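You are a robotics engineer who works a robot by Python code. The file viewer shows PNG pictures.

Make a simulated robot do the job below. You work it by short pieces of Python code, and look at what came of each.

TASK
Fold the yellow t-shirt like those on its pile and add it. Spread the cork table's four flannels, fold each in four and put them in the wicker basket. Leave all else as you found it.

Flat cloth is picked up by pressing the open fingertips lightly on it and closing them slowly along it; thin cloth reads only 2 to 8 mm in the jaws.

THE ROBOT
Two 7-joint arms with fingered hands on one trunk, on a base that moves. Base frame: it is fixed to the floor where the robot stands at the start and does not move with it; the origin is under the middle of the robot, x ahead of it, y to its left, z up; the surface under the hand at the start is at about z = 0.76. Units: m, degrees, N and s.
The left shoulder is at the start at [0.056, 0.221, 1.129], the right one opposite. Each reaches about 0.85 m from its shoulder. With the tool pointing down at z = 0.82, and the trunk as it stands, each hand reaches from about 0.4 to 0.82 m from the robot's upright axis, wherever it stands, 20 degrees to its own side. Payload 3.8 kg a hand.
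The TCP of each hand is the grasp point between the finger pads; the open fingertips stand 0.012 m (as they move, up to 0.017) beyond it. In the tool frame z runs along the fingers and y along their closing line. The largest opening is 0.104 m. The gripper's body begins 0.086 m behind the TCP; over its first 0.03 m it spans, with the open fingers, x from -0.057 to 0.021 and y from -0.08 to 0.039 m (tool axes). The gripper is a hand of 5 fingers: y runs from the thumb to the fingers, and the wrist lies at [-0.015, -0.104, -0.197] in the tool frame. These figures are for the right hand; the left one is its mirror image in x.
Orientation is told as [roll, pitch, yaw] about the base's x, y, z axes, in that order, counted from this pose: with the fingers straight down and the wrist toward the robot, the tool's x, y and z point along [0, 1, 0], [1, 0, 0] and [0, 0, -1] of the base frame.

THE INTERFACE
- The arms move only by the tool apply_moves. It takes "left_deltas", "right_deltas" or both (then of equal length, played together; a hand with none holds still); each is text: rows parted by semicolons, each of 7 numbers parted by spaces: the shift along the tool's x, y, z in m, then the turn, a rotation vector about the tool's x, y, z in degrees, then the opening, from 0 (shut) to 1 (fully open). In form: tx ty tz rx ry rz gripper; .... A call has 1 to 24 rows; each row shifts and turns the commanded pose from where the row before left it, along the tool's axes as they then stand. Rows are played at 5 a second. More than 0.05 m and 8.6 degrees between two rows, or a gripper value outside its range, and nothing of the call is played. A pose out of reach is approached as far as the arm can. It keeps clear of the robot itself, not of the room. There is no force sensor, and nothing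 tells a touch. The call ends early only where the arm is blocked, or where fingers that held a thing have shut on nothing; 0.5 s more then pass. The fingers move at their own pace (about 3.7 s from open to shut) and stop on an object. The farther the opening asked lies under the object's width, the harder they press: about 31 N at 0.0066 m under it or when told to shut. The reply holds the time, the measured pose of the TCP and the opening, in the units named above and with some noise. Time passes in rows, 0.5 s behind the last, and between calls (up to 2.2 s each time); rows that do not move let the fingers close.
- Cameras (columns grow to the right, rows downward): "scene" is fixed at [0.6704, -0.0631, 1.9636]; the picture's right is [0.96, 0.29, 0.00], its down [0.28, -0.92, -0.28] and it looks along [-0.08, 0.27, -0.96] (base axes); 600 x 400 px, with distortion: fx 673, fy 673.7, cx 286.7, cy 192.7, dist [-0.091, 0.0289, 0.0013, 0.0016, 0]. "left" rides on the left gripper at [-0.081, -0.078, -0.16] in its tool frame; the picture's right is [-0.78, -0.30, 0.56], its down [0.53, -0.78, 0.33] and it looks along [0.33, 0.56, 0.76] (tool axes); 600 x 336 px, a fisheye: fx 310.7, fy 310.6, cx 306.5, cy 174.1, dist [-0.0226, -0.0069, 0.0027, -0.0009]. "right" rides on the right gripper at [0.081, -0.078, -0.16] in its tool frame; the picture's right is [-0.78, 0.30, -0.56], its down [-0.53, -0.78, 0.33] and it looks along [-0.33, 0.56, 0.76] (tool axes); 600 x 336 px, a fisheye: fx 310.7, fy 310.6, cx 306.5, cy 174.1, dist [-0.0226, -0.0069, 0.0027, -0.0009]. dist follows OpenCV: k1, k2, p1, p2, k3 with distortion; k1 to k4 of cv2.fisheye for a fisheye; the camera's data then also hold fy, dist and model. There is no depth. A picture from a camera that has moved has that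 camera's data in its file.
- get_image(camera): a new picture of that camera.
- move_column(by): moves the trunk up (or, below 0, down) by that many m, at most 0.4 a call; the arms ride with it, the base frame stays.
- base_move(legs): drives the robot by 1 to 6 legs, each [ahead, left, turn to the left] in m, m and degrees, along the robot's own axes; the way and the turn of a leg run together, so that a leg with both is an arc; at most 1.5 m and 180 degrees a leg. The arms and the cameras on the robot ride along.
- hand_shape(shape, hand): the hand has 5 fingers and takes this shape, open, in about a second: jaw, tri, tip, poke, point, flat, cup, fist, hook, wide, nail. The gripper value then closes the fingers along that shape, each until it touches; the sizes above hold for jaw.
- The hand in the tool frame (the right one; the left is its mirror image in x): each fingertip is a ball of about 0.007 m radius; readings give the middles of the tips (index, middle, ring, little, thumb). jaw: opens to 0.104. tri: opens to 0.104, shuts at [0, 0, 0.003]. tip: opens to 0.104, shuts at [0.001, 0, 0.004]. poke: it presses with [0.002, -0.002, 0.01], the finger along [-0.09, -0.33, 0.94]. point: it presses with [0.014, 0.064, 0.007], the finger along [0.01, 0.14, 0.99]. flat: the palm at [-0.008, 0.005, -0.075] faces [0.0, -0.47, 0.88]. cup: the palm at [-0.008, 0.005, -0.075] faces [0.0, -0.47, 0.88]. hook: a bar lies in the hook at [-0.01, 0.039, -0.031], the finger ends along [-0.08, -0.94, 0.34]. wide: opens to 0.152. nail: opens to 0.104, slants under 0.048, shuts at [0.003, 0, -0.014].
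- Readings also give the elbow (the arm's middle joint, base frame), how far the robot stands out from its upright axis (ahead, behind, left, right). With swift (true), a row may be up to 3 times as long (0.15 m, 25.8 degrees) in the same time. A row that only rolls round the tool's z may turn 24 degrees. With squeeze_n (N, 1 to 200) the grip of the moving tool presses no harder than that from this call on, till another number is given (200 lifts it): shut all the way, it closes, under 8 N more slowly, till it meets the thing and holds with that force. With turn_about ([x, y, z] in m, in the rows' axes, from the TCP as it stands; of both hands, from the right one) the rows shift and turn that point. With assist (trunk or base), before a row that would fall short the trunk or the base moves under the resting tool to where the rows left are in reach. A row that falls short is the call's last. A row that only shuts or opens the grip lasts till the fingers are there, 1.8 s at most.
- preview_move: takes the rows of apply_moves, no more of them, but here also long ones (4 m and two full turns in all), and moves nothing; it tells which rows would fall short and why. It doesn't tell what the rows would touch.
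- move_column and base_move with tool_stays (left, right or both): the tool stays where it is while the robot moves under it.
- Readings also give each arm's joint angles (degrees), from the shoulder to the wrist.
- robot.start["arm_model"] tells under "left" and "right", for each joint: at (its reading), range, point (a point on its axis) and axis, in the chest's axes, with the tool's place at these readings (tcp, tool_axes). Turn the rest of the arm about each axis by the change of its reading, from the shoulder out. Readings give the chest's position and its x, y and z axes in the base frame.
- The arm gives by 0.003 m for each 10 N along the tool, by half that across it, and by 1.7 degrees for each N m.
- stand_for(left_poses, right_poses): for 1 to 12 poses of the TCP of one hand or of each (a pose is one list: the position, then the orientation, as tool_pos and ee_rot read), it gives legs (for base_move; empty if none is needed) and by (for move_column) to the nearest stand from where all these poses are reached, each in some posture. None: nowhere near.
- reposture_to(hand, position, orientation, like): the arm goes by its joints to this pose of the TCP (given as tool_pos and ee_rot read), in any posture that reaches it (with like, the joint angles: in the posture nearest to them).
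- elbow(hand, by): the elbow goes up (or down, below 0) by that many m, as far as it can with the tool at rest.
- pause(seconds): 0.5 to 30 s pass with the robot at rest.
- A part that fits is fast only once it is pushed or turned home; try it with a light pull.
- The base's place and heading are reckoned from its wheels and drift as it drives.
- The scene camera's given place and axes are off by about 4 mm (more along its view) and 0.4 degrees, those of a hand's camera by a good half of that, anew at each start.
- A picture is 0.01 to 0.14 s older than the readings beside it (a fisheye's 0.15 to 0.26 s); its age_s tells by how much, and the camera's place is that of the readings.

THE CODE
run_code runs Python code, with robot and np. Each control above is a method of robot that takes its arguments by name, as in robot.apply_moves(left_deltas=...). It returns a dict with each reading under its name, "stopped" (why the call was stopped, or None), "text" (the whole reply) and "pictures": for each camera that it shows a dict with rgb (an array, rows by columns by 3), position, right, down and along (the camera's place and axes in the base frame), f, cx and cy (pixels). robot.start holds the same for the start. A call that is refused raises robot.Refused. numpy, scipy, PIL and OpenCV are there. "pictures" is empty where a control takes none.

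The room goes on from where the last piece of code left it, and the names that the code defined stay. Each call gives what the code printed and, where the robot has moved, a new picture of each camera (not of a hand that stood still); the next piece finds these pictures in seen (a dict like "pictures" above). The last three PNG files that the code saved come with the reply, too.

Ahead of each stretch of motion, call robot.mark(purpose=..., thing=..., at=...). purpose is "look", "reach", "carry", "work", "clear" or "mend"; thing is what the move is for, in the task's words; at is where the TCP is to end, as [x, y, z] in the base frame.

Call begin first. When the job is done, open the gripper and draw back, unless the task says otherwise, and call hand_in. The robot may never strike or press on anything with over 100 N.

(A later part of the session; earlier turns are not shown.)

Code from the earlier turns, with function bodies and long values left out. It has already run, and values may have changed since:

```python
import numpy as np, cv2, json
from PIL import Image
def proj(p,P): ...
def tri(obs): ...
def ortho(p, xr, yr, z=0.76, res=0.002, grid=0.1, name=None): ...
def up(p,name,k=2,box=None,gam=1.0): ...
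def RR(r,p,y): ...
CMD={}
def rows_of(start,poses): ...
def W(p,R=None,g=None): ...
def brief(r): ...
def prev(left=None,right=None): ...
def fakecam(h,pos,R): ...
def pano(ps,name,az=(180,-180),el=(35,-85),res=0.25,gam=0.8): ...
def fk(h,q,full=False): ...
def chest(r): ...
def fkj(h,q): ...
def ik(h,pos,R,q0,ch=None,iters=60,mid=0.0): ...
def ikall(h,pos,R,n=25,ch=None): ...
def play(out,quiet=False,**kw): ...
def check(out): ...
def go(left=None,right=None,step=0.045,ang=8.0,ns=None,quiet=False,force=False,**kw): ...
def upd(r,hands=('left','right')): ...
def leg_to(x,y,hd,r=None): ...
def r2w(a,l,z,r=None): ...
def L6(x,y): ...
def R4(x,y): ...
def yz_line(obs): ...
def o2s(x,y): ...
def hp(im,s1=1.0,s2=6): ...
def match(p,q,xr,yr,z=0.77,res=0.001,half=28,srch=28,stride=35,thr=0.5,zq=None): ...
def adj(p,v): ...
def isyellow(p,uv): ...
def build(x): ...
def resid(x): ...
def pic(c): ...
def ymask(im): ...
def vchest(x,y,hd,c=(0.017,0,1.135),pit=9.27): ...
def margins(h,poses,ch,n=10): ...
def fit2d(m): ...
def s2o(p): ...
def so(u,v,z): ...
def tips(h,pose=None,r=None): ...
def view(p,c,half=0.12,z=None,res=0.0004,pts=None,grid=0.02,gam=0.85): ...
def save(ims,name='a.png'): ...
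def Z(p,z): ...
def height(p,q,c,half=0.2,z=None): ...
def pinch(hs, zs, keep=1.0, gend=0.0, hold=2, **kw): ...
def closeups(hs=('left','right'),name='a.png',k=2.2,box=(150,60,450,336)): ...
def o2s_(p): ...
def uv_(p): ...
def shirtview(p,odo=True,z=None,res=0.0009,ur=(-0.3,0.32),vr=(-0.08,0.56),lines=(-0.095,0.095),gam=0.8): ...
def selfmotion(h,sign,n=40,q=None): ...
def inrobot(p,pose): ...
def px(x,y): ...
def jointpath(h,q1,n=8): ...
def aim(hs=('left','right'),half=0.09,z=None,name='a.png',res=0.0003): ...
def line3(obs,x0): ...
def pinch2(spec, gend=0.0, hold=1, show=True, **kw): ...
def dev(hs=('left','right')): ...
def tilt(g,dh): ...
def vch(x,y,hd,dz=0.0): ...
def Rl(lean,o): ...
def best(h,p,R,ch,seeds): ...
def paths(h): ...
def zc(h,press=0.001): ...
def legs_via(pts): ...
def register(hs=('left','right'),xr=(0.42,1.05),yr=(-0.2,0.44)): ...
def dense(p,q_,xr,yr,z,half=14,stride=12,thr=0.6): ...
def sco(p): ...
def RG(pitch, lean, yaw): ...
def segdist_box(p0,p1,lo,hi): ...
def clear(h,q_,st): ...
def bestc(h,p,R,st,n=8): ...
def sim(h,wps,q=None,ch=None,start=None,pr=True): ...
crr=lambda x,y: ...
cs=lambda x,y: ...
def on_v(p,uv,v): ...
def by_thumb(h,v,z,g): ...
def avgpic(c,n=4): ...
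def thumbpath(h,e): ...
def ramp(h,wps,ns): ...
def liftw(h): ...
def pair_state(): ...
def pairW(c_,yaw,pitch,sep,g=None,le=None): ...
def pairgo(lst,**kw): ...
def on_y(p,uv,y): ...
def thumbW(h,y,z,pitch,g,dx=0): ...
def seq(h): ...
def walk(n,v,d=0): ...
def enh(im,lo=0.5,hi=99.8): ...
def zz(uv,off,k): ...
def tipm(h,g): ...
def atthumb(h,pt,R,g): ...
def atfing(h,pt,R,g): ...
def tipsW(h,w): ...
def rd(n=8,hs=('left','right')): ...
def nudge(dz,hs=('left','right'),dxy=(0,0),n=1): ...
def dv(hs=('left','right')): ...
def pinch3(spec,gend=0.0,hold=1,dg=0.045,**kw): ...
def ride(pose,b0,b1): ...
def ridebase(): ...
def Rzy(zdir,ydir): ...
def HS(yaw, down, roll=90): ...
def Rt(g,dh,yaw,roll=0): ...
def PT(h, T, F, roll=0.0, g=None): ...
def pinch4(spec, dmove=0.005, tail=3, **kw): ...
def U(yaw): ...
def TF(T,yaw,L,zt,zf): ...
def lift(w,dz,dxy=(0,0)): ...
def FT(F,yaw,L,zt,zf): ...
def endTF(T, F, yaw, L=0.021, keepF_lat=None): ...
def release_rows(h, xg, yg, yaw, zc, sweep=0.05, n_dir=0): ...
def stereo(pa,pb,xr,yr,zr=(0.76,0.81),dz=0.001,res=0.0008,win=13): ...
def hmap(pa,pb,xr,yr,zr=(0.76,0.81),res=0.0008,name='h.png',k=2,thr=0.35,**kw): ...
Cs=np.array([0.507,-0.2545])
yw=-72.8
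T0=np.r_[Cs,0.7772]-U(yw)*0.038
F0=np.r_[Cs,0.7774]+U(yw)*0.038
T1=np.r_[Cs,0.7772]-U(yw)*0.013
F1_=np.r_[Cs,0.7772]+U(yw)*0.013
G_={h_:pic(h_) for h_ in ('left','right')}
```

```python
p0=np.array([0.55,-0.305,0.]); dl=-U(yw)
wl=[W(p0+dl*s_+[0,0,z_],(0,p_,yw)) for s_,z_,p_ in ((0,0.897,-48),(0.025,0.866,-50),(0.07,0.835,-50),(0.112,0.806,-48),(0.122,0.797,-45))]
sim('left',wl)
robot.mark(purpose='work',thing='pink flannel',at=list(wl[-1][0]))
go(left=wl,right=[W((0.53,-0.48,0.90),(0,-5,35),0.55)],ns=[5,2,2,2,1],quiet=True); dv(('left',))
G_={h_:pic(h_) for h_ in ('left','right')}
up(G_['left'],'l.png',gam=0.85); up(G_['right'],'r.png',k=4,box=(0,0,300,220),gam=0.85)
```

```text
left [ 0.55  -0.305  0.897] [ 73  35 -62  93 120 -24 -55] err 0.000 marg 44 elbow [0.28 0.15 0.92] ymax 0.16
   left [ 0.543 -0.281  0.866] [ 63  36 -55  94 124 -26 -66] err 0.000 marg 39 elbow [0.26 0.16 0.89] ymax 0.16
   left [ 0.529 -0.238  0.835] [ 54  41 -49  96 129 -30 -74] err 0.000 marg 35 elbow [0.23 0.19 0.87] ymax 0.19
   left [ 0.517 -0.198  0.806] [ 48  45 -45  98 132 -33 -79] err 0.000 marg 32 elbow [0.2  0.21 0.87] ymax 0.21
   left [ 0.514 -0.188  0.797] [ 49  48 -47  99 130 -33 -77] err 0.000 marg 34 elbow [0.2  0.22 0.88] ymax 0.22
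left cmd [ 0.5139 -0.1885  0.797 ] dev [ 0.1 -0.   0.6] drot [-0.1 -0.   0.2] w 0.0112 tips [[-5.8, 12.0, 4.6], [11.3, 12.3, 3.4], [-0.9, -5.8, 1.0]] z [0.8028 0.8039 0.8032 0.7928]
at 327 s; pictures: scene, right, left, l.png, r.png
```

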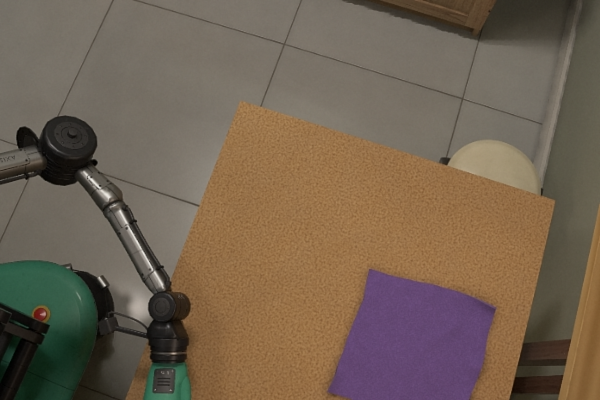

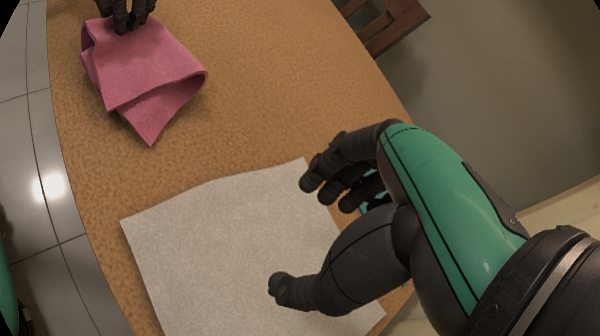

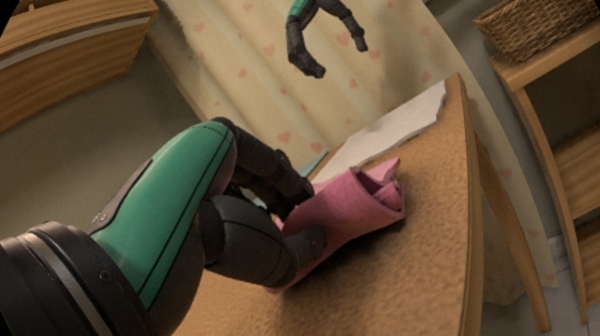

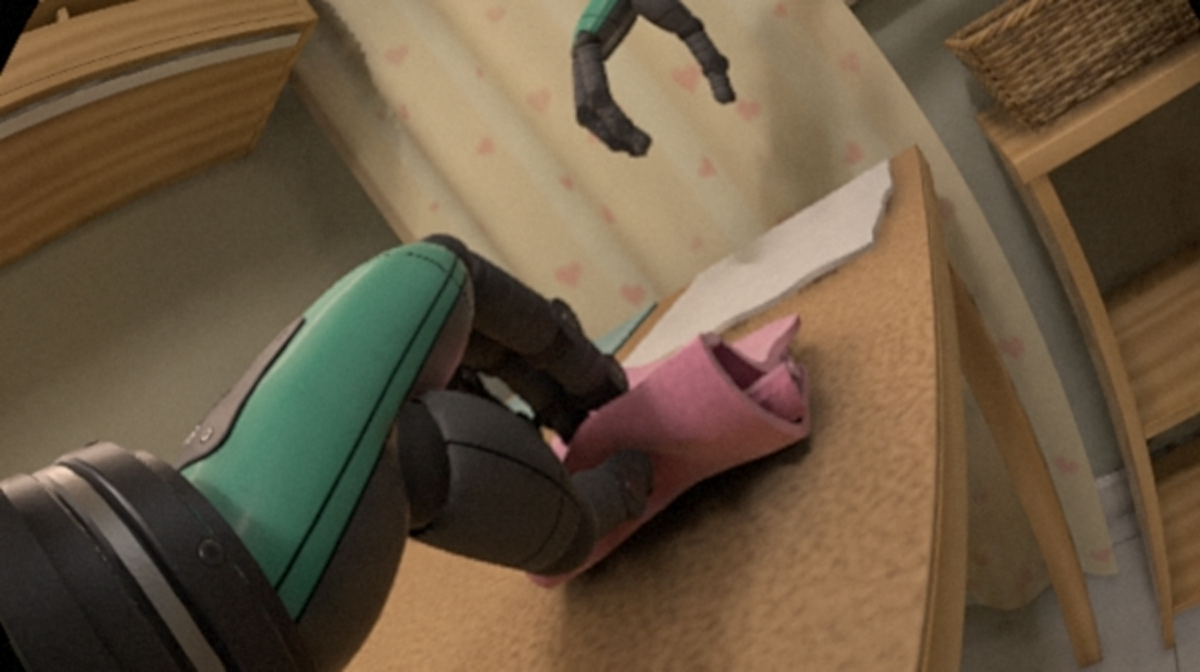

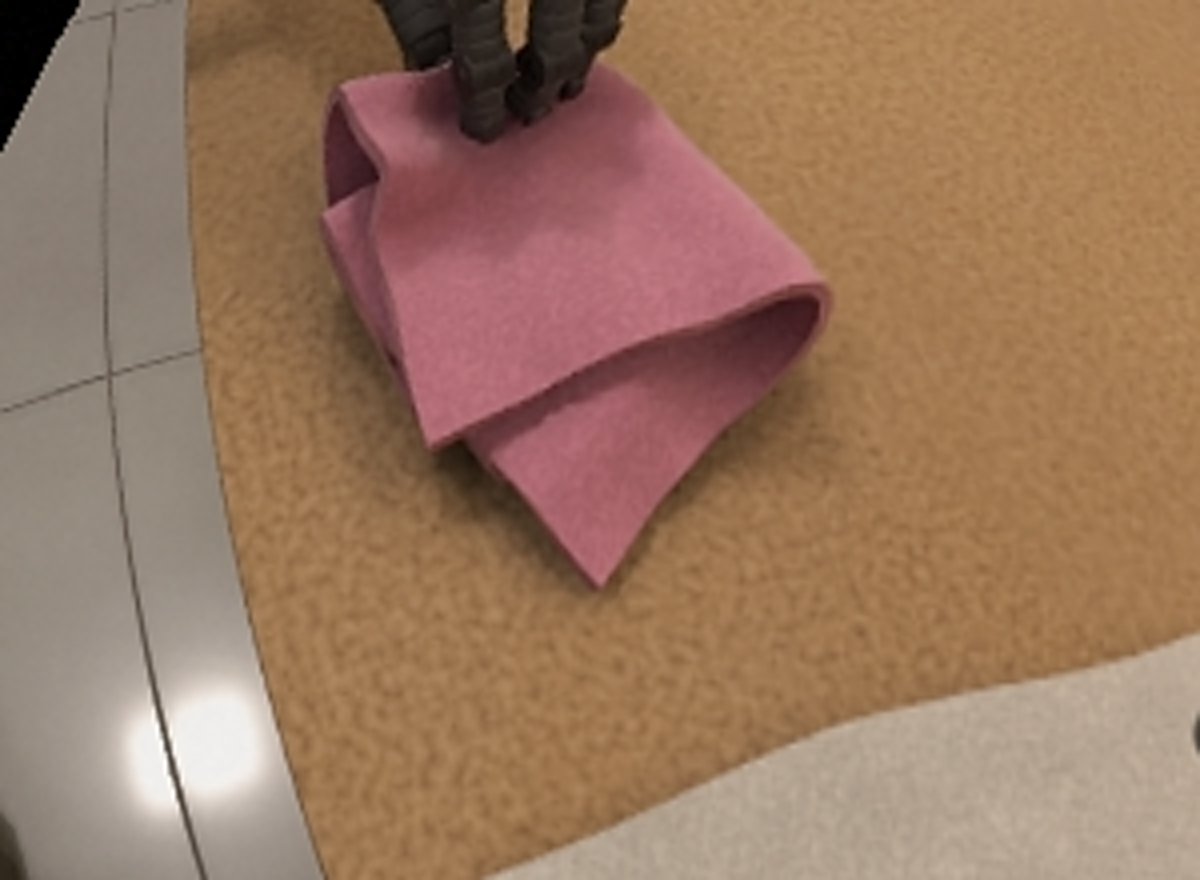

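```python
def let_go(h,yaw,back=0.04,g=0.28,up_=0.05,pit=None,gend=0.45):
    p,R,_=CMD[h]; th=p+R@tipm(h,0.05)[4]
    w1=atthumb(h,th+[0,0,-0.002],R,g); w2=atthumb(h,th-U(yaw)*back+[0,0,0.0],R,g+0.08)
    return [w1,w2]
wl=let_go('left',yw)+[W((0.50,-0.10,0.88),(0,-12,-50),0.5)]
sim('left',wl)
robot.mark(purpose='clear',thing='pink flannel',at=list(wl[-1][0]))
go(left=wl,right=[None,None,W((0.53,-0.42,0.88),(0,-8,35),0.55)],ns=[5,2,5],quiet=True)
G_={h_:avgpic(h_,3) for h_ in ('left','right')}
save([enh(ortho(G_[h_],(0.42,0.64),(-0.36,-0.12),z=0.778,res=0.0004,grid=0.02)) for h_ in ('left','right')],'a.png')
up(G_['left'],'l.png',k=4,box=(300,30,600,280),gam=0.85); up(G_['right'],'r.png',k=4,box=(0,0,300,220),gam=0.85)
```

```text
left [ 0.516 -0.197  0.803] [ 51  47 -48  99 128 -33 -74] err 0.000 marg 36 elbow [0.21 0.21 0.88] ymax 0.21
   left [ 0.505 -0.161  0.808] [ 46  52 -43 102 132 -35 -77] err 0.000 marg 31 elbow [0.19 0.23 0.88] ymax 0.23
   left [ 0.5  -0.1   0.88] [ 88  66 -68 119  81 -49   7] err 0.000 marg 24 elbow [0.21 0.27 1.01] ymax 0.27
at 330 s; pictures: scene, right, left, a.png, l.png, r.png
```

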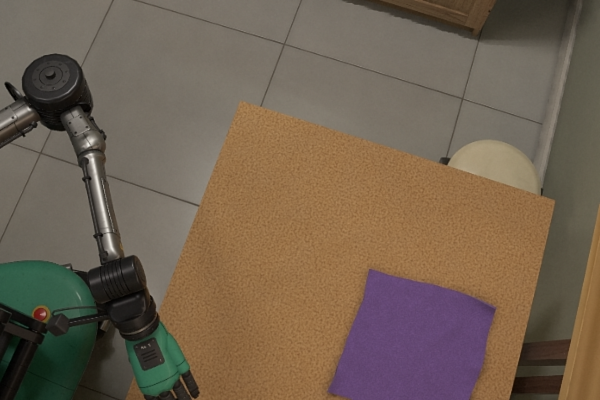

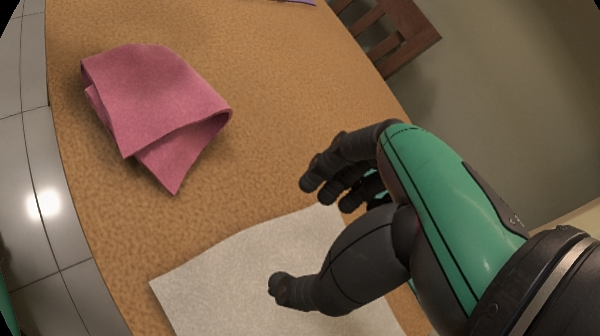

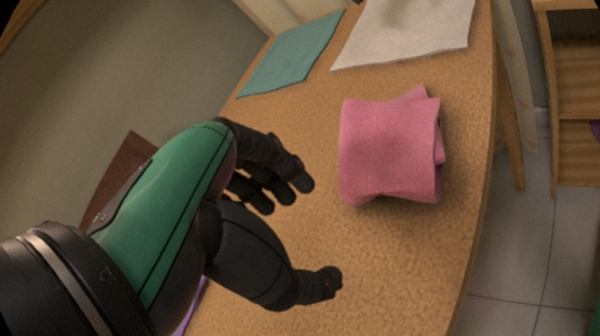

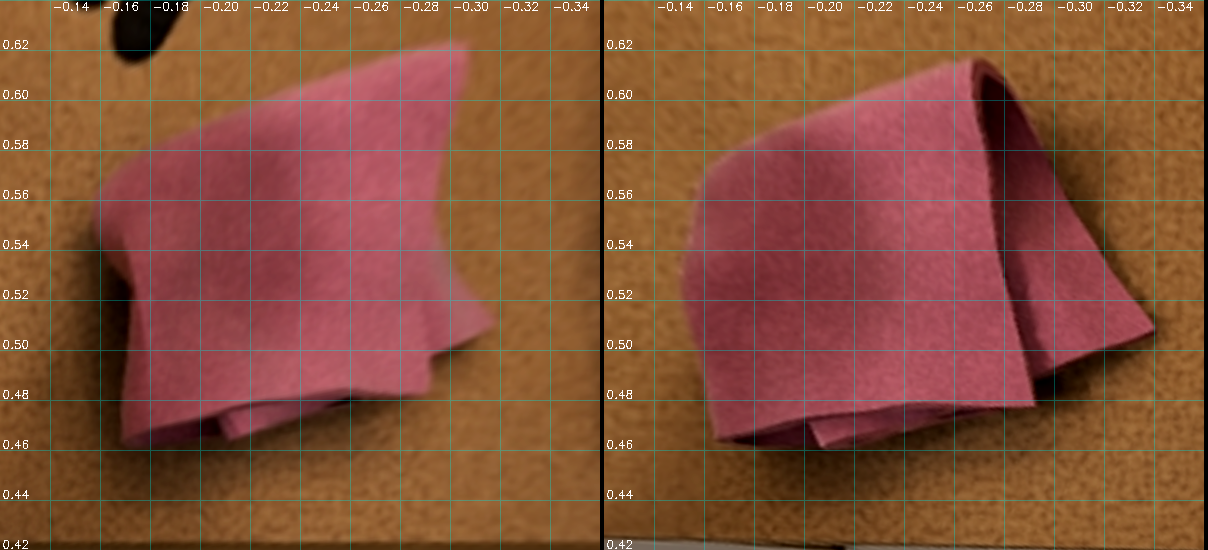

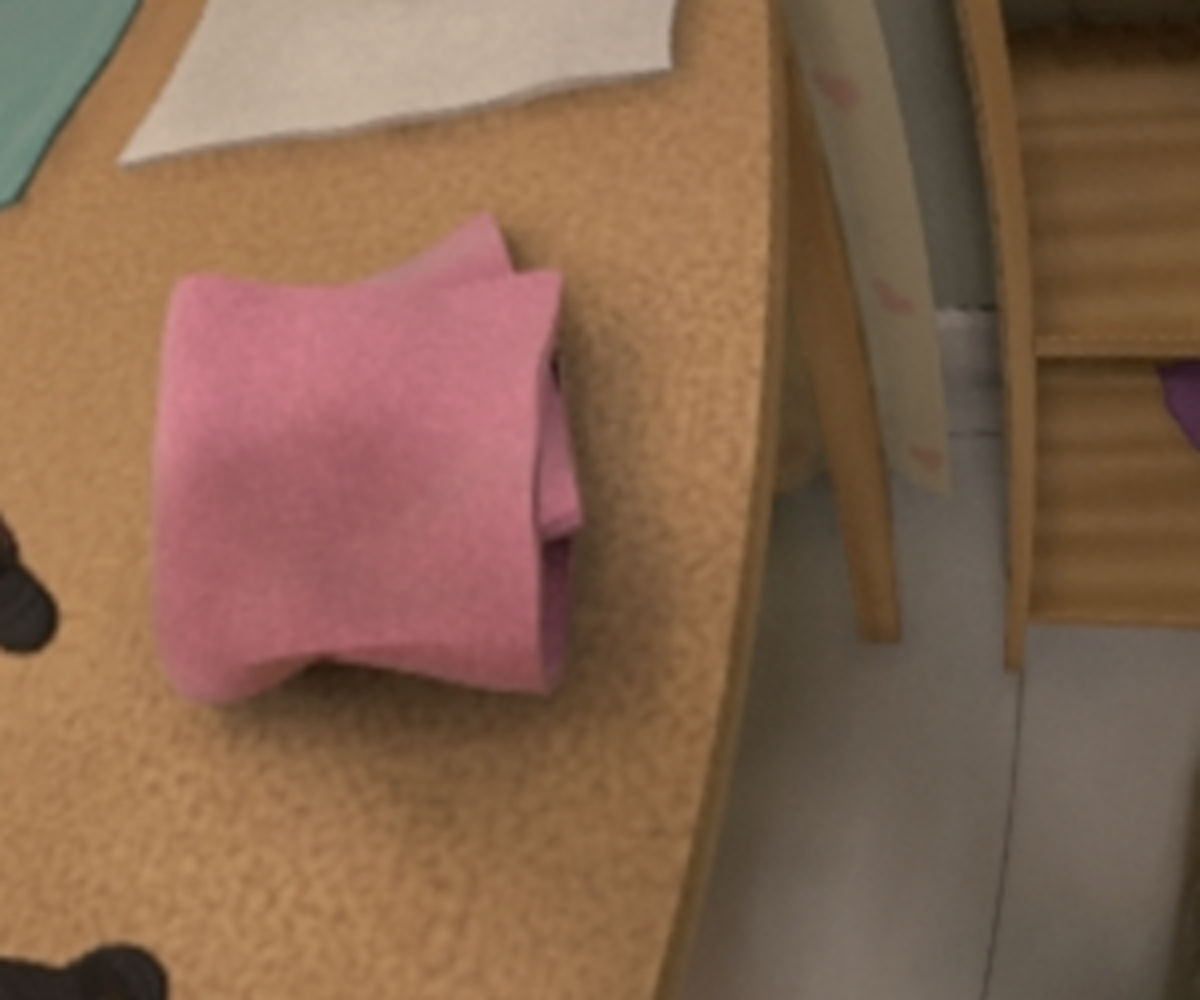

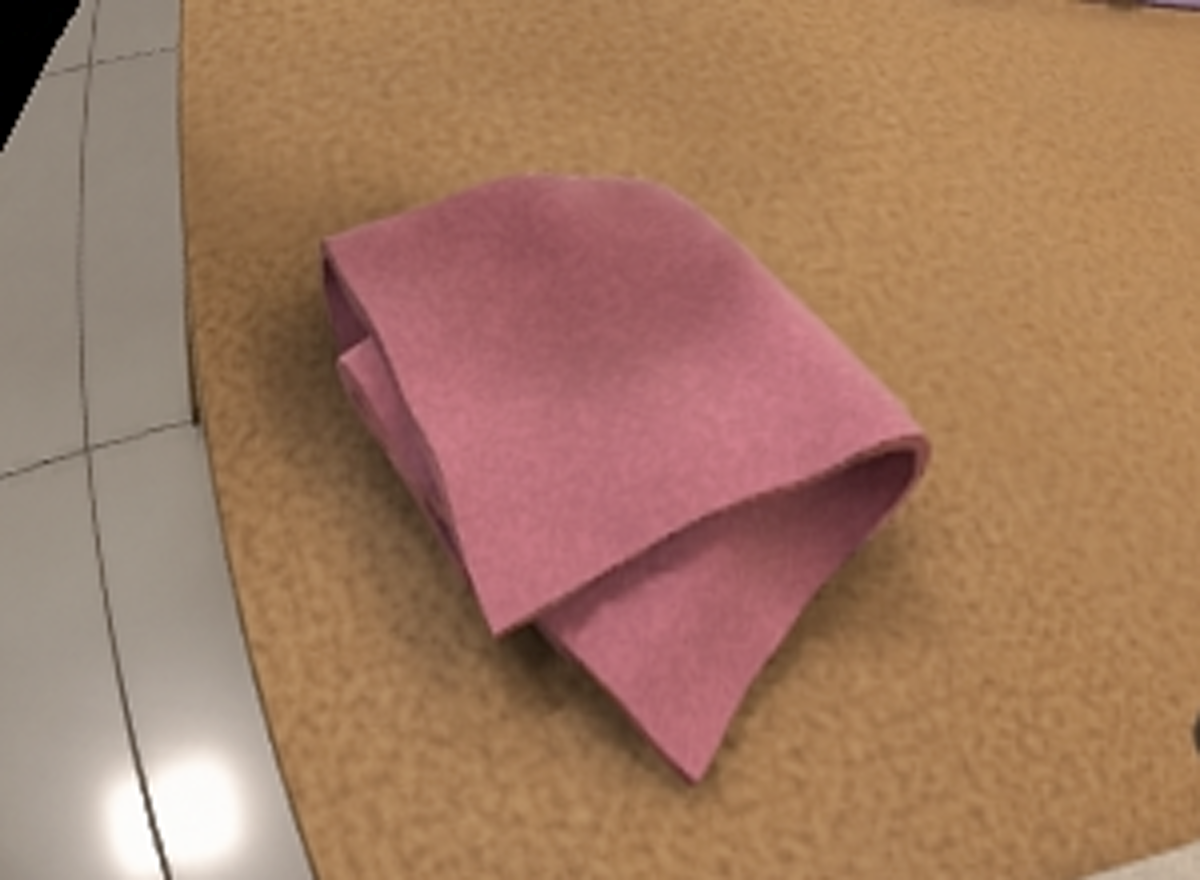

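```python
for k_,(ur,ul) in {'topcorner':((497,634),(562,273)),'2nd corner':((698,781),(487,214)),'tube end':((925,447),(185,280)),'outer fold near':((323,243),(547,692)),'inner fold':((338,360),(580,523))}.items():
    X_,e_=tri([(G_['right'],zz(ur,(0,0),4)),(G_['left'],zz(ul,(300,30),4))]); print(k_,X_.round(4),e_)
print(tri([(G_['right'],zz((150*4,283*4),(0,0),4)),(G_['left'],zz((671,68),(300,30),4))]))
yr_=85
Rr=RR(0,-38,yr_)
wr=[atthumb('right',(0.585,-0.36,0.80),Rr,0.6),atthumb('right',(0.58,-0.30,0.776),Rr,0.6),atthumb('right',(0.57,-0.265,0.79),Rr,0.6),atthumb('right',(0.55,-0.19,0.86),RR(0,-25,yr_),0.6),atthumb('right',(0.52,-0.07,0.79),RR(0,-20,yr_),0.6)]
sim('right',wr);
```

```text
topcorner [ 0.481  -0.2912  0.7767] [array([ 1.8, -1.2]), array([1.8, 0.1])]
2nd corner [ 0.519  -0.3347  0.7598] [array([ 1.8, -1.2]), array([1.6, 0.2])]
tube end [ 0.5963 -0.2838  0.7996] [array([ 0.2, -0.2]), array([0.2, 0.1])]
outer fold near [ 0.4633 -0.168   0.7797] [array([-0.3,  0.2]), array([-0.4, -0. ])]
inner fold [ 0.4617 -0.2096  0.7813] [array([ 1.2, -0.7]), array([1.5, 0.1])]
(array([ 0.45970041, -0.39696984,  0.75824086]), [array([ 2.7, -2. ]), array([ 2.2, -0.1])])
   right [ 0.587 -0.331  0.826] [ 75  27 -44  50 124 -80 -84] err 0.000 marg 35 elbow [ 0.26 -0.55  0.92] ymax -0.55
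   right [ 0.582 -0.271  0.802] [ 71  24 -46  54 122 -73 -83] err 0.000 marg 38 elbow [ 0.26 -0.53  0.9 ] ymax -0.53
   right [ 0.572 -0.236  0.816] [ 70  23 -47  61 121 -68 -78] err 0.000 marg 43 elbow [ 0.25 -0.53  0.9 ] ymax -0.53
   right [ 0.553 -0.156  0.879] [ 83  20 -58  72 108 -62 -53] err 0.000 marg 43 elbow [ 0.28 -0.51  0.95] ymax -0.51
   right [ 0.523 -0.035  0.806] [ 82   5 -68  66  98 -51 -46] err 0.000 marg 28 elbow [ 0.29 -0.44  0.93] ymax -0.44
at 330 s; pictures: none, as the robot has not moved
```

```python
yr_=92; Rr=RR(0,-38,yr_)
wr=[atthumb('right',(0.572,-0.335,0.796),Rr,0.45)]
wl=[W((0.54,0.06,0.90),(0,-10,-50),0.5)]
sim('right',wr); sim('left',wl)
robot.mark(purpose='mend',thing='pink flannel',at=list(wr[-1][0]))
go(left=wl,right=wr,quiet=True); dv()
G_={h_:avgpic(h_,3) for h_ in ('left','right')}
up(G_['left'],'l.png',k=5,box=(330,0,570,180),gam=0.85); up(G_['right'],'r.png',k=3,box=(0,80,400,336),gam=0.75)
```

```text
right [ 0.571 -0.313  0.817] [ 76  24 -46  46 125 -85 -88] err 0.000 marg 29 elbow [ 0.26 -0.53  0.92] ymax -0.53
   left [0.54 0.06 0.9 ] [ 85  77 -60 101 107 -57 -28] err 0.000 marg 27 elbow [0.16 0.29 1.02] ymax 0.29
left cmd [0.54 0.06 0.9 ] dev [-0.7 -0.4  0.2] drot [-0.   0.1 -0. ] w 0.0513 tips [[-6.0, 32.8, 4.1], [10.5, 32.2, 4.6], [0.4, -34.7, 3.3]] z [0.9018 0.9013 0.906  0.8909]
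right cmd [ 0.5712 -0.3125  0.8174] dev [-0.2 -0.1  0. ] drot [-0.2  0.1 -0.1] w 0.0469 tips [[6.2, 31.2, 3.7], [-11.3, 29.8, 3.6], [-0.2, -31.0, 3.3]] z [0.8338 0.833  0.8357 0.7956]
at 332 s; pictures: scene, right, left, l.png, r.png
```

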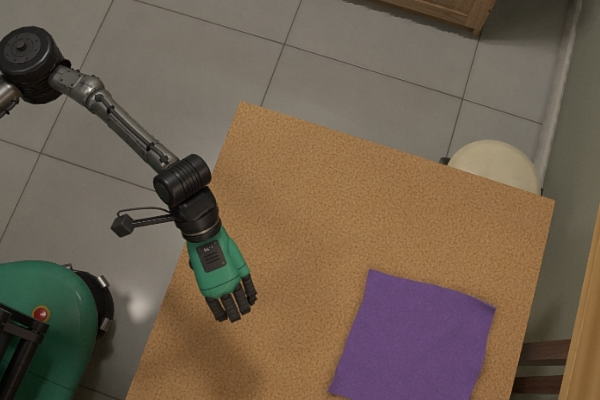

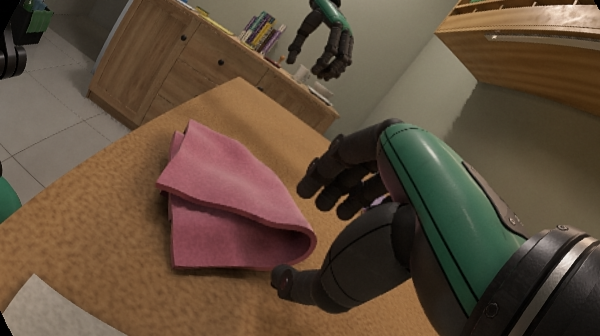

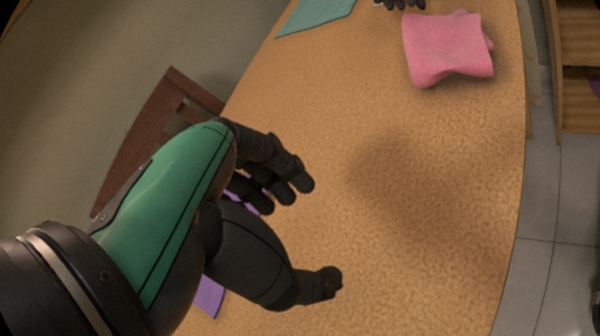

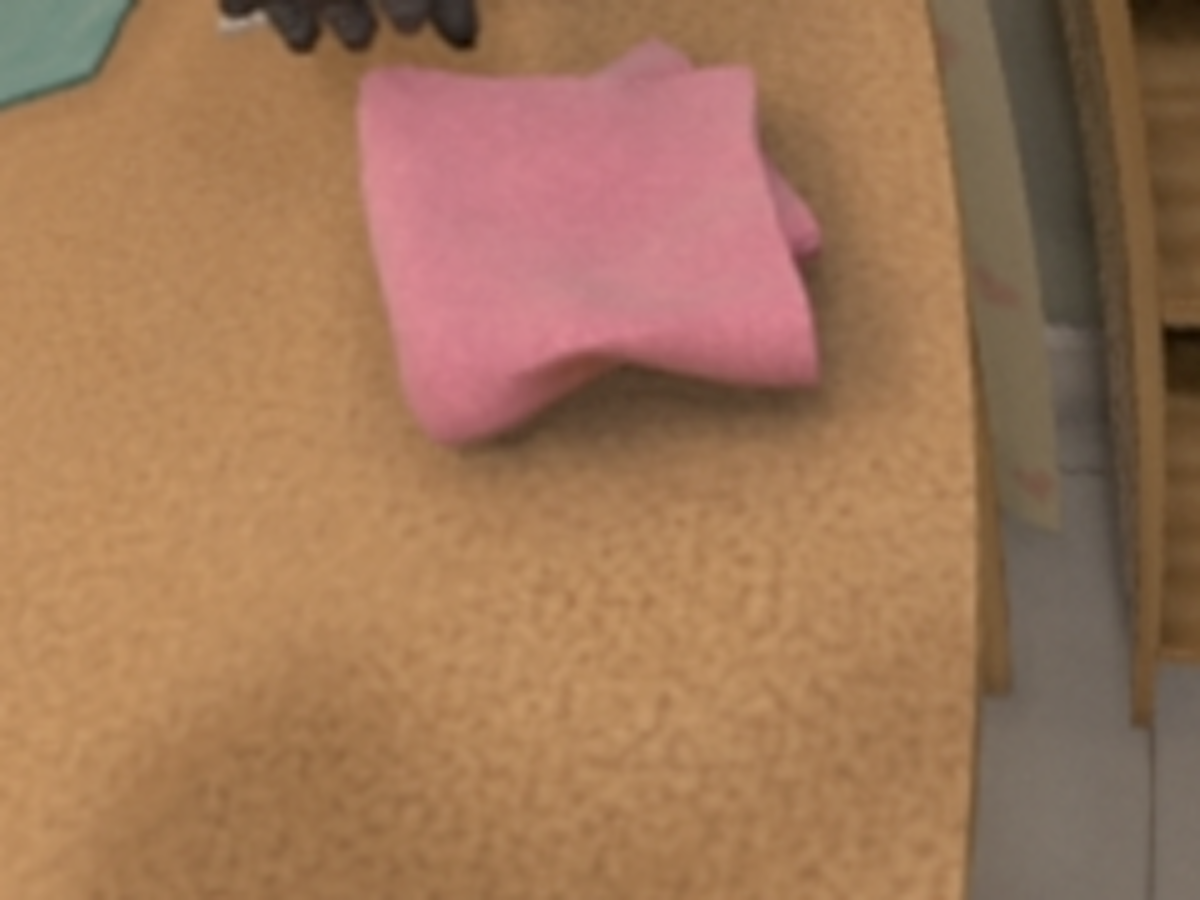

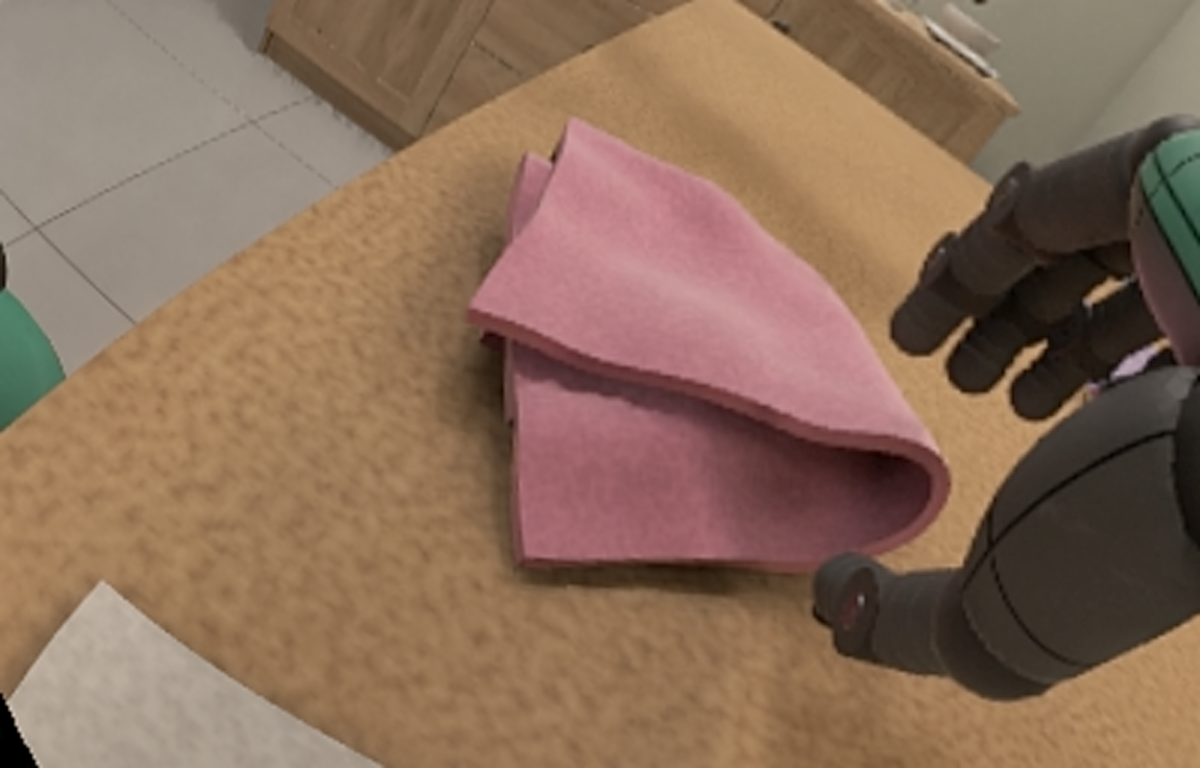

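```python
def overlay(p,pts,name='o.png',k=3,box=(0,80,400,336),gam=0.75,r=0.007):
    im=cv2.resize(p['rgb'][box[1]:box[3],box[0]:box[2]],None,fx=k,fy=k,interpolation=cv2.INTER_CUBIC); im=(255*(im/255.)**gam).astype(np.uint8)
    for i,P_ in enumerate(pts):
        uv=(proj(p,np.array(P_,float))[0]-box[:2]+0.5)*k; rr=r*310/np.linalg.norm(np.array(P_)-p['position'])*k
        cv2.circle(im,(int(uv[0]),int(uv[1])),max(2,int(rr)),(0,255,0),1); cv2.putText(im,str(i),(int(uv[0])-4,int(uv[1])+4),0,0.45,(255,255,0),1)
    if name: Image.fromarray(im).save(name)
    return im
print(proj(G_['right'],np.array([0.5963,-0.2838,0.7996])),proj(G_['right'],np.array([0.481,-0.2912,0.7767])))
print(tri([(G_['right'],(316,241)),(G_['left'],zz((362,85),(330,0),5))]),tri([(G_['right'],(157,183)),(G_['left'],zz((752,68),(330,0),5))]))
overlay(G_['right'],[tips('right')[4],(0.568,-0.30,0.795),(0.566,-0.285,0.795),(0.564,-0.265,0.797)]);
```

```text
[[312.58748513 242.50297613]] [[160.94013596 186.13751553]]
(array([ 0.59334159, -0.28884464,  0.80344221]), [array([-2.6,  0.1]), array([-1.2, -0.5])]) (array([ 0.47695601, -0.2951363 ,  0.77943282]), [array([-1.2, -0.7]), array([-0.6,  0.1])])
at 332 s; pictures: o.png
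```

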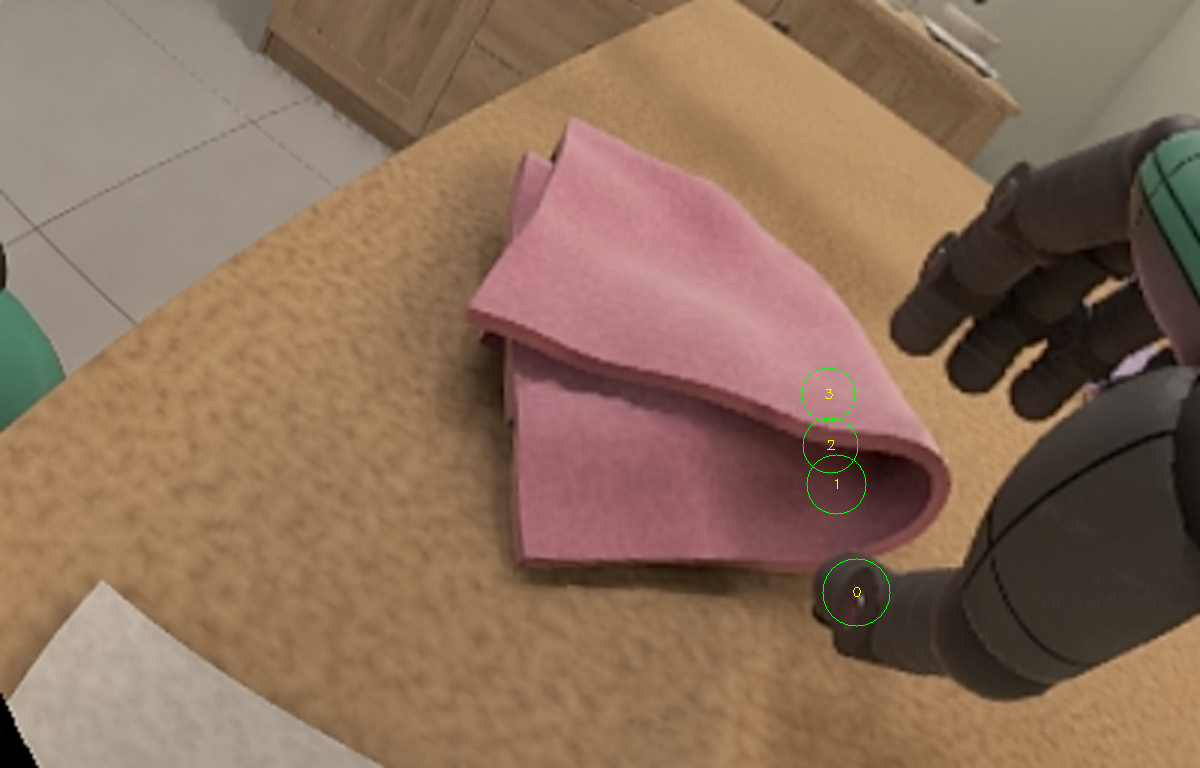

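```python
th=(0.567,-0.272,0.797)
wr=[atthumb('right',(0.569,-0.30,0.796),Rr,0.42),atthumb('right',th,Rr,0.36),atthumb('right',np.array(th)+[0,0,0.003],Rr,0.04)]
wr.append([wr[-1][0],wr[-1][1],0.0])
go(right=wr,ns=[2,2,6,3],quiet=True,squeeze_n=10); dv(('right',))
G_={h_:avgpic(h_,2) for h_ in ('left','right')}
up(G_['left'],'l.png',k=5,box=(330,0,570,180),gam=0.85); up(G_['right'],'r.png',k=3,box=(0,80,400,336),gam=0.75)
```

```text
right cmd [ 0.5668 -0.2663  0.8083] dev [ 0.5 -0.9  0.2] drot [-0.   0.   0.1] w 0.0095 tips [[6.4, 9.9, 3.1], [-11.4, 10.6, 3.1], [1.2, -7.1, 1.0]] z [0.8122 0.8126 0.8119 0.8033]
at 335 s; pictures: scene, right, l.png, r.png
```

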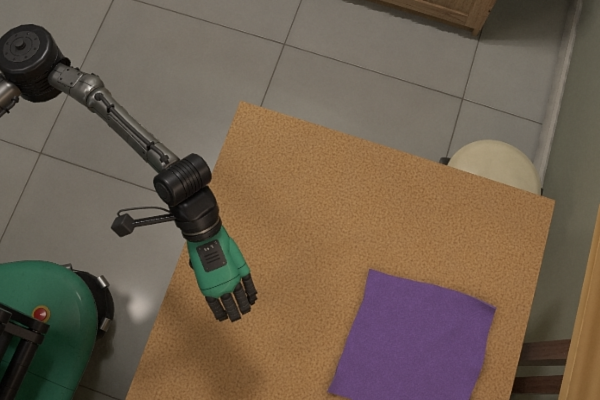

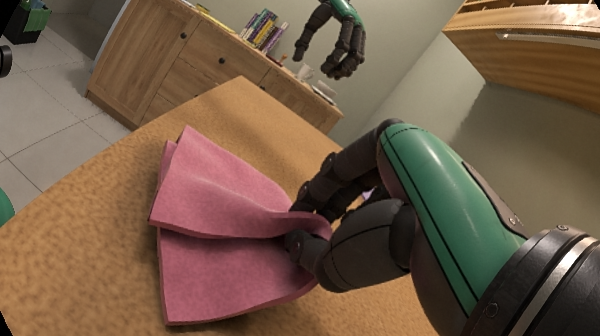

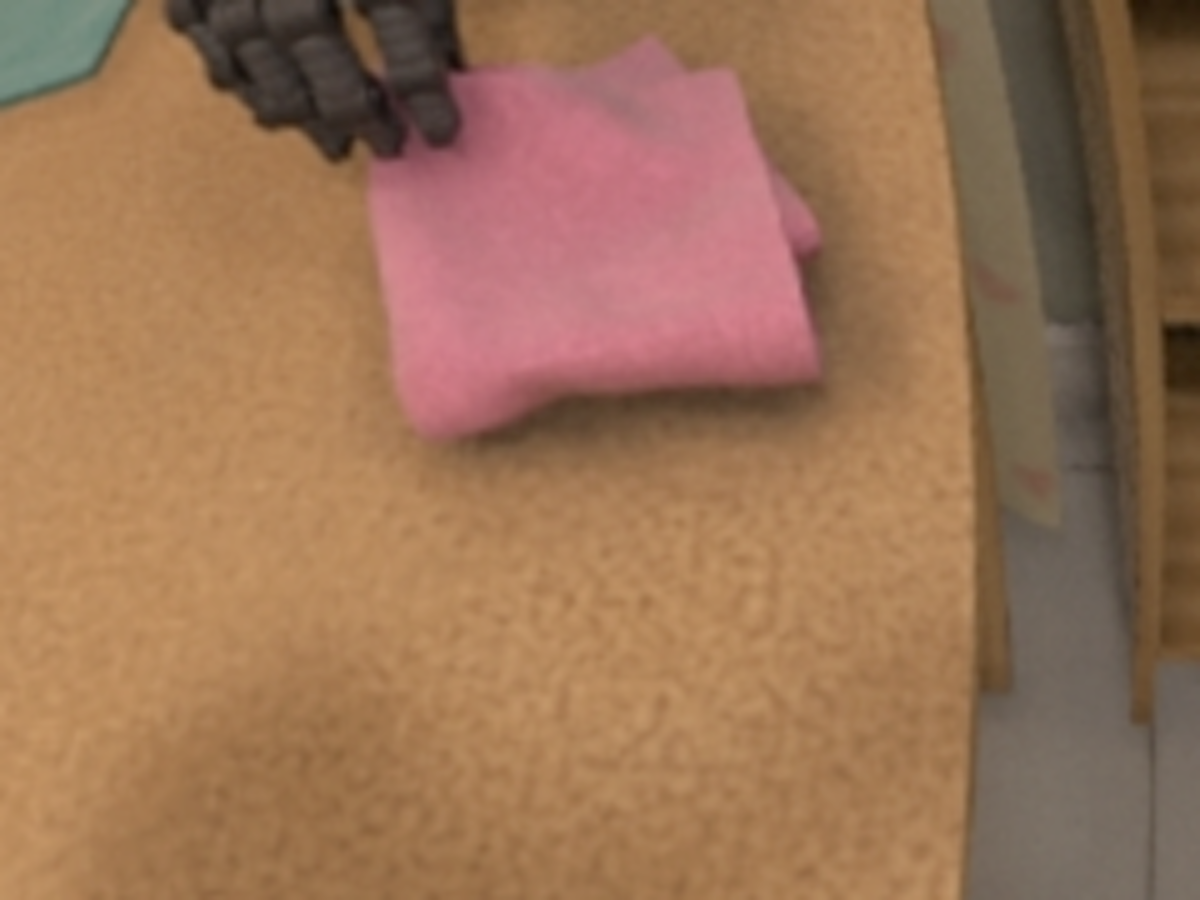

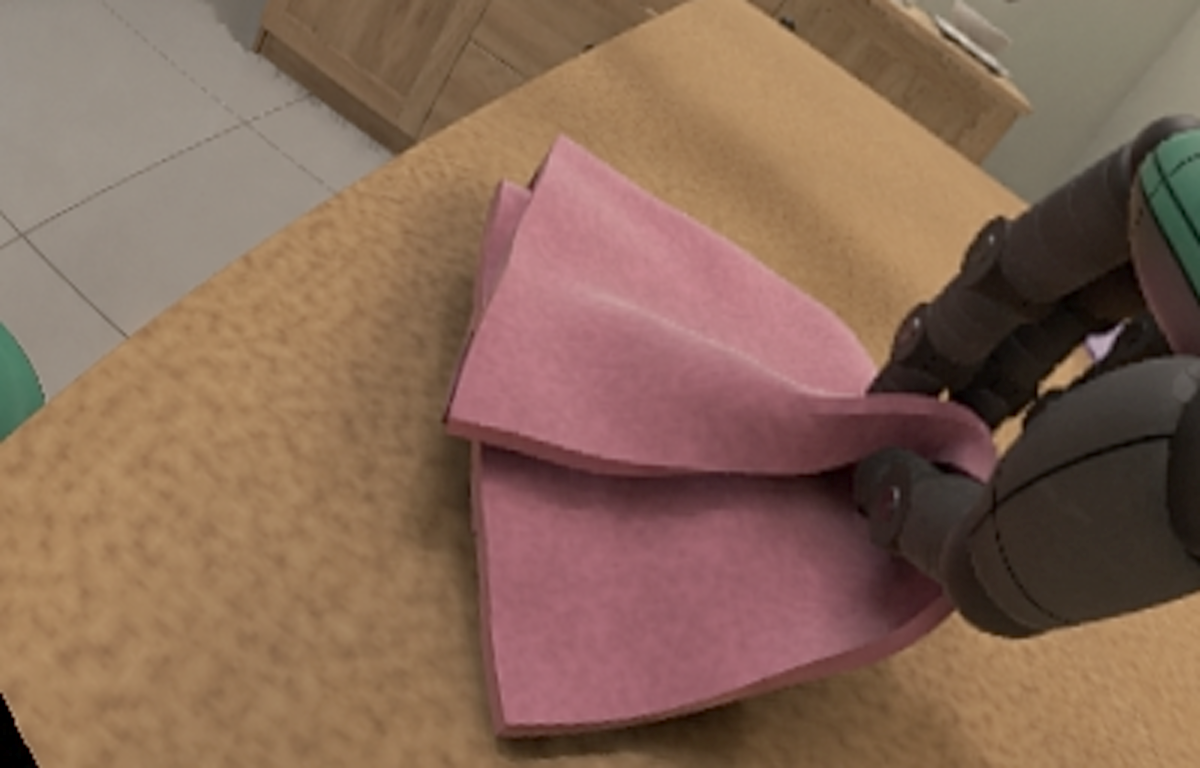

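```python
wr=[W((0.562,-0.25,0.85),(0,-25,92)),W((0.552,-0.19,0.878),(0,-8,90)),W((0.54,-0.125,0.86),(0,6,88))]
wl=[W((0.55,0.10,0.91),(0,-12,-50),0.5),W((0.555,0.13,0.915),(0,-14,-50),0.5),W((0.56,0.15,0.92),(0,-16,-50),0.5)]
sim('right',wr+[W((0.53,-0.07,0.81),(0,15,88))]); sim('left',wl)
robot.mark(purpose='mend',thing='pink flannel',at=[0.53,-0.07,0.81])
go(left=wl,right=wr,ns=[3,3,3],quiet=True); dv(('right',))
G_={h_:avgpic(h_,2) for h_ in ('left','right')}
up(G_['left'],'l.png',k=4,box=(300,0,600,200),gam=0.85); up(G_['right'],'r.png',gam=0.75)
```

```text
right [ 0.562 -0.25   0.85 ] [ 81  24 -53  62 115 -77 -70] err 0.000 marg 37 elbow [ 0.27 -0.53  0.94] ymax -0.53
   right [ 0.552 -0.19   0.878] [ 92  17 -63  66 103 -76 -51] err 0.000 marg 39 elbow [ 0.3  -0.5   0.99] ymax -0.50
   right [ 0.54  -0.125  0.86 ] [ 99   4 -72  59  95 -77 -40] err 0.000 marg 27 elbow [ 0.31 -0.43  1.01] ymax -0.43
   right [ 0.53 -0.07  0.81] [ 99 -12 -79  43  90 -77 -40] err 0.000 marg 11 elbow [ 0.31 -0.35  1.01] ymax -0.35
   left [0.55 0.1  0.91] [ 87  79 -62  95 114 -58 -36] err 0.000 marg 48 elbow [0.15 0.3  1.03] ymax 0.30
   left [0.555 0.13  0.915] [ 86  80 -61  91 119 -59 -43] err 0.000 marg 44 elbow [0.15 0.3  1.03] ymax 0.30
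   left [0.56 0.15 0.92] [ 85  80 -60  87 123 -60 -48] err 0.000 marg 41 elbow [0.15 0.3  1.03] ymax 0.30
right cmd [ 0.54  -0.125  0.86 ] dev [ 0.1 -0.2  0. ] drot [ 0.1 -0.1  0.2] w 0.0095 tips [[6.4, 9.9, 3.1], [-11.3, 9.0, 1.4], [1.2, -8.2, 0.2]] z [0.8559 0.8577 0.859  0.8607]
at 338 s; pictures: scene, right, left, l.png, r.png
```

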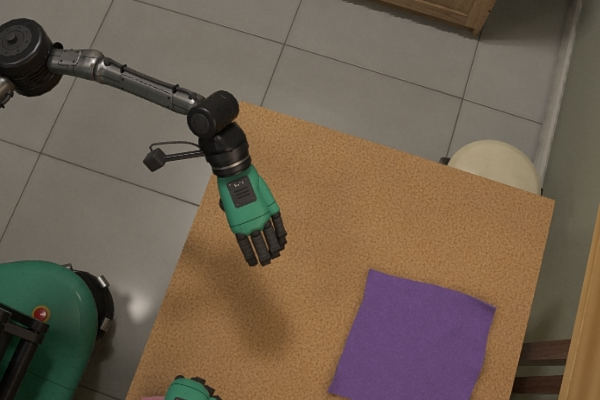

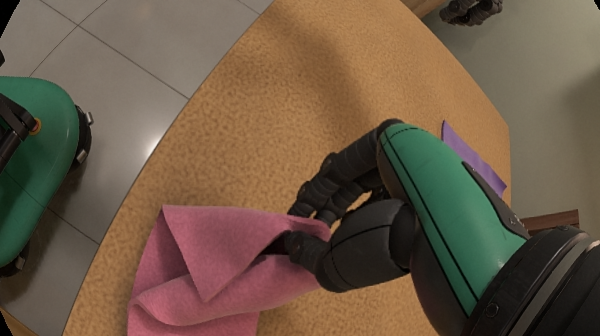

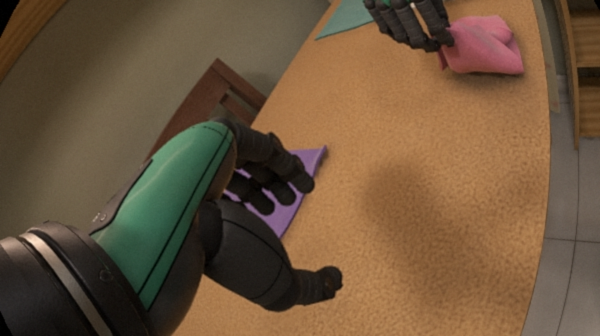

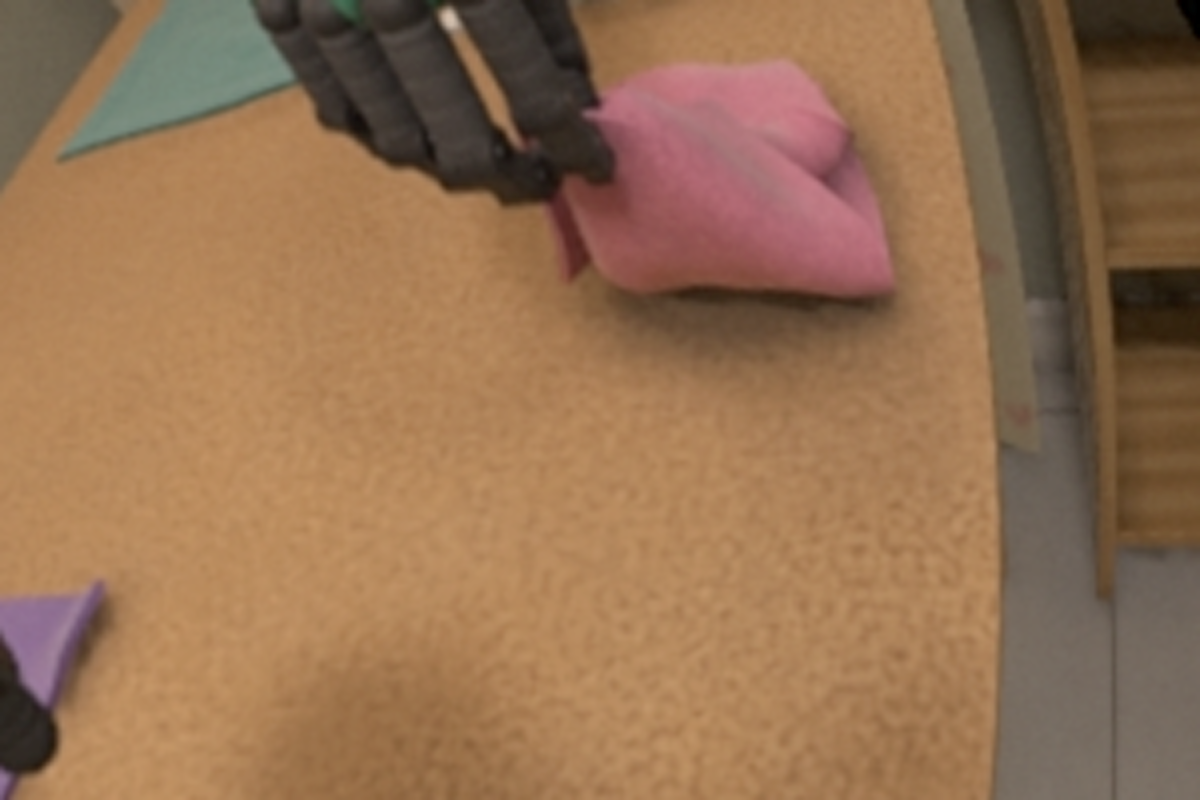

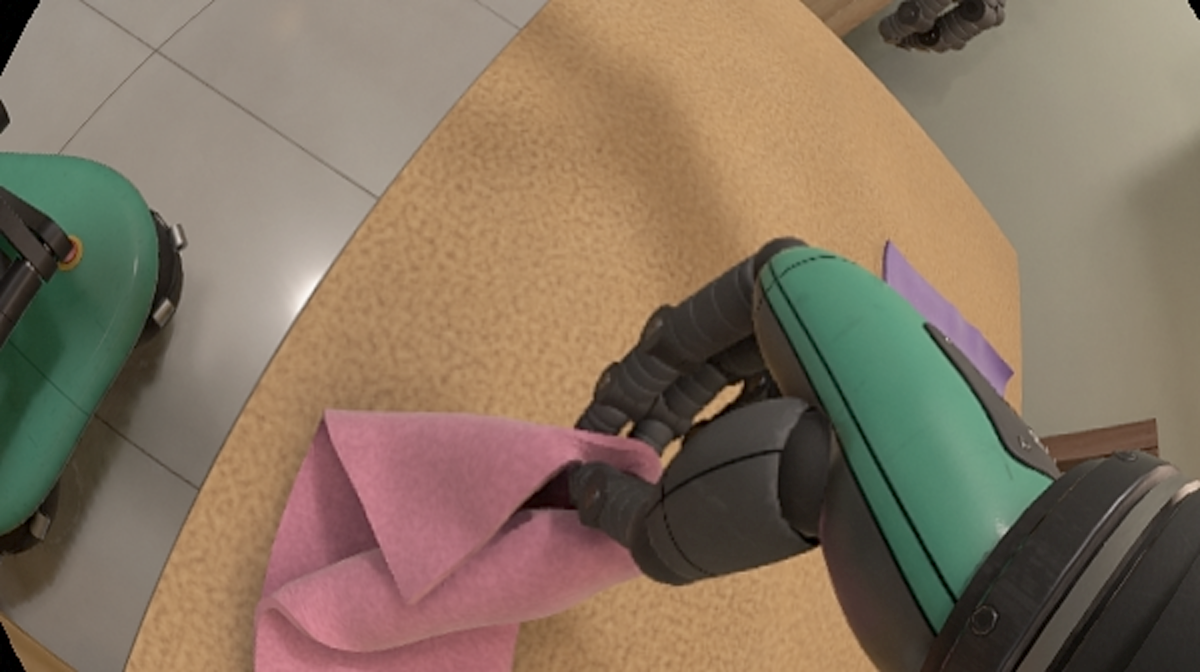

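```python
wr=[W((0.545,-0.07,0.825),(0,4,86)),W((0.55,-0.03,0.795),(0,0,84))]
sim('right',wr)
wl=[W((0.565,0.18,0.925),(0,-14,-55),0.5),W((0.57,0.20,0.93),(0,-12,-58),0.5)]
go(left=wl,right=wr,ns=[3,3],quiet=True); dv(('right',))
G_={h_:avgpic(h_,2) for h_ in ('left','right')}
up(G_['left'],'l.png',k=4,box=(300,0,600,200),gam=0.85); up(G_['right'],'r.png',gam=0.75)
```

```text
right [ 0.545 -0.07   0.825] [ 96  -5 -74  48  93 -71 -41] err 0.000 marg 17 elbow [ 0.31 -0.38  1.  ] ymax -0.38
   right [ 0.55  -0.03   0.795] [ 93 -12 -74  39  93 -64 -44] err 0.000 marg 11 elbow [ 0.3  -0.35  0.99] ymax -0.35
right cmd [ 0.55  -0.03   0.795] dev [ 0.5 -0.2 -0.1] drot [-0.   0.1 -0. ] w 0.0095 tips [[6.4, 9.9, 3.1], [-11.3, 9.0, 1.4], [-0.2, -7.1, 0.6]] z [0.7918 0.7935 0.7945 0.7943]
at 339 s; pictures: scene, right, left, l.png, r.png
```

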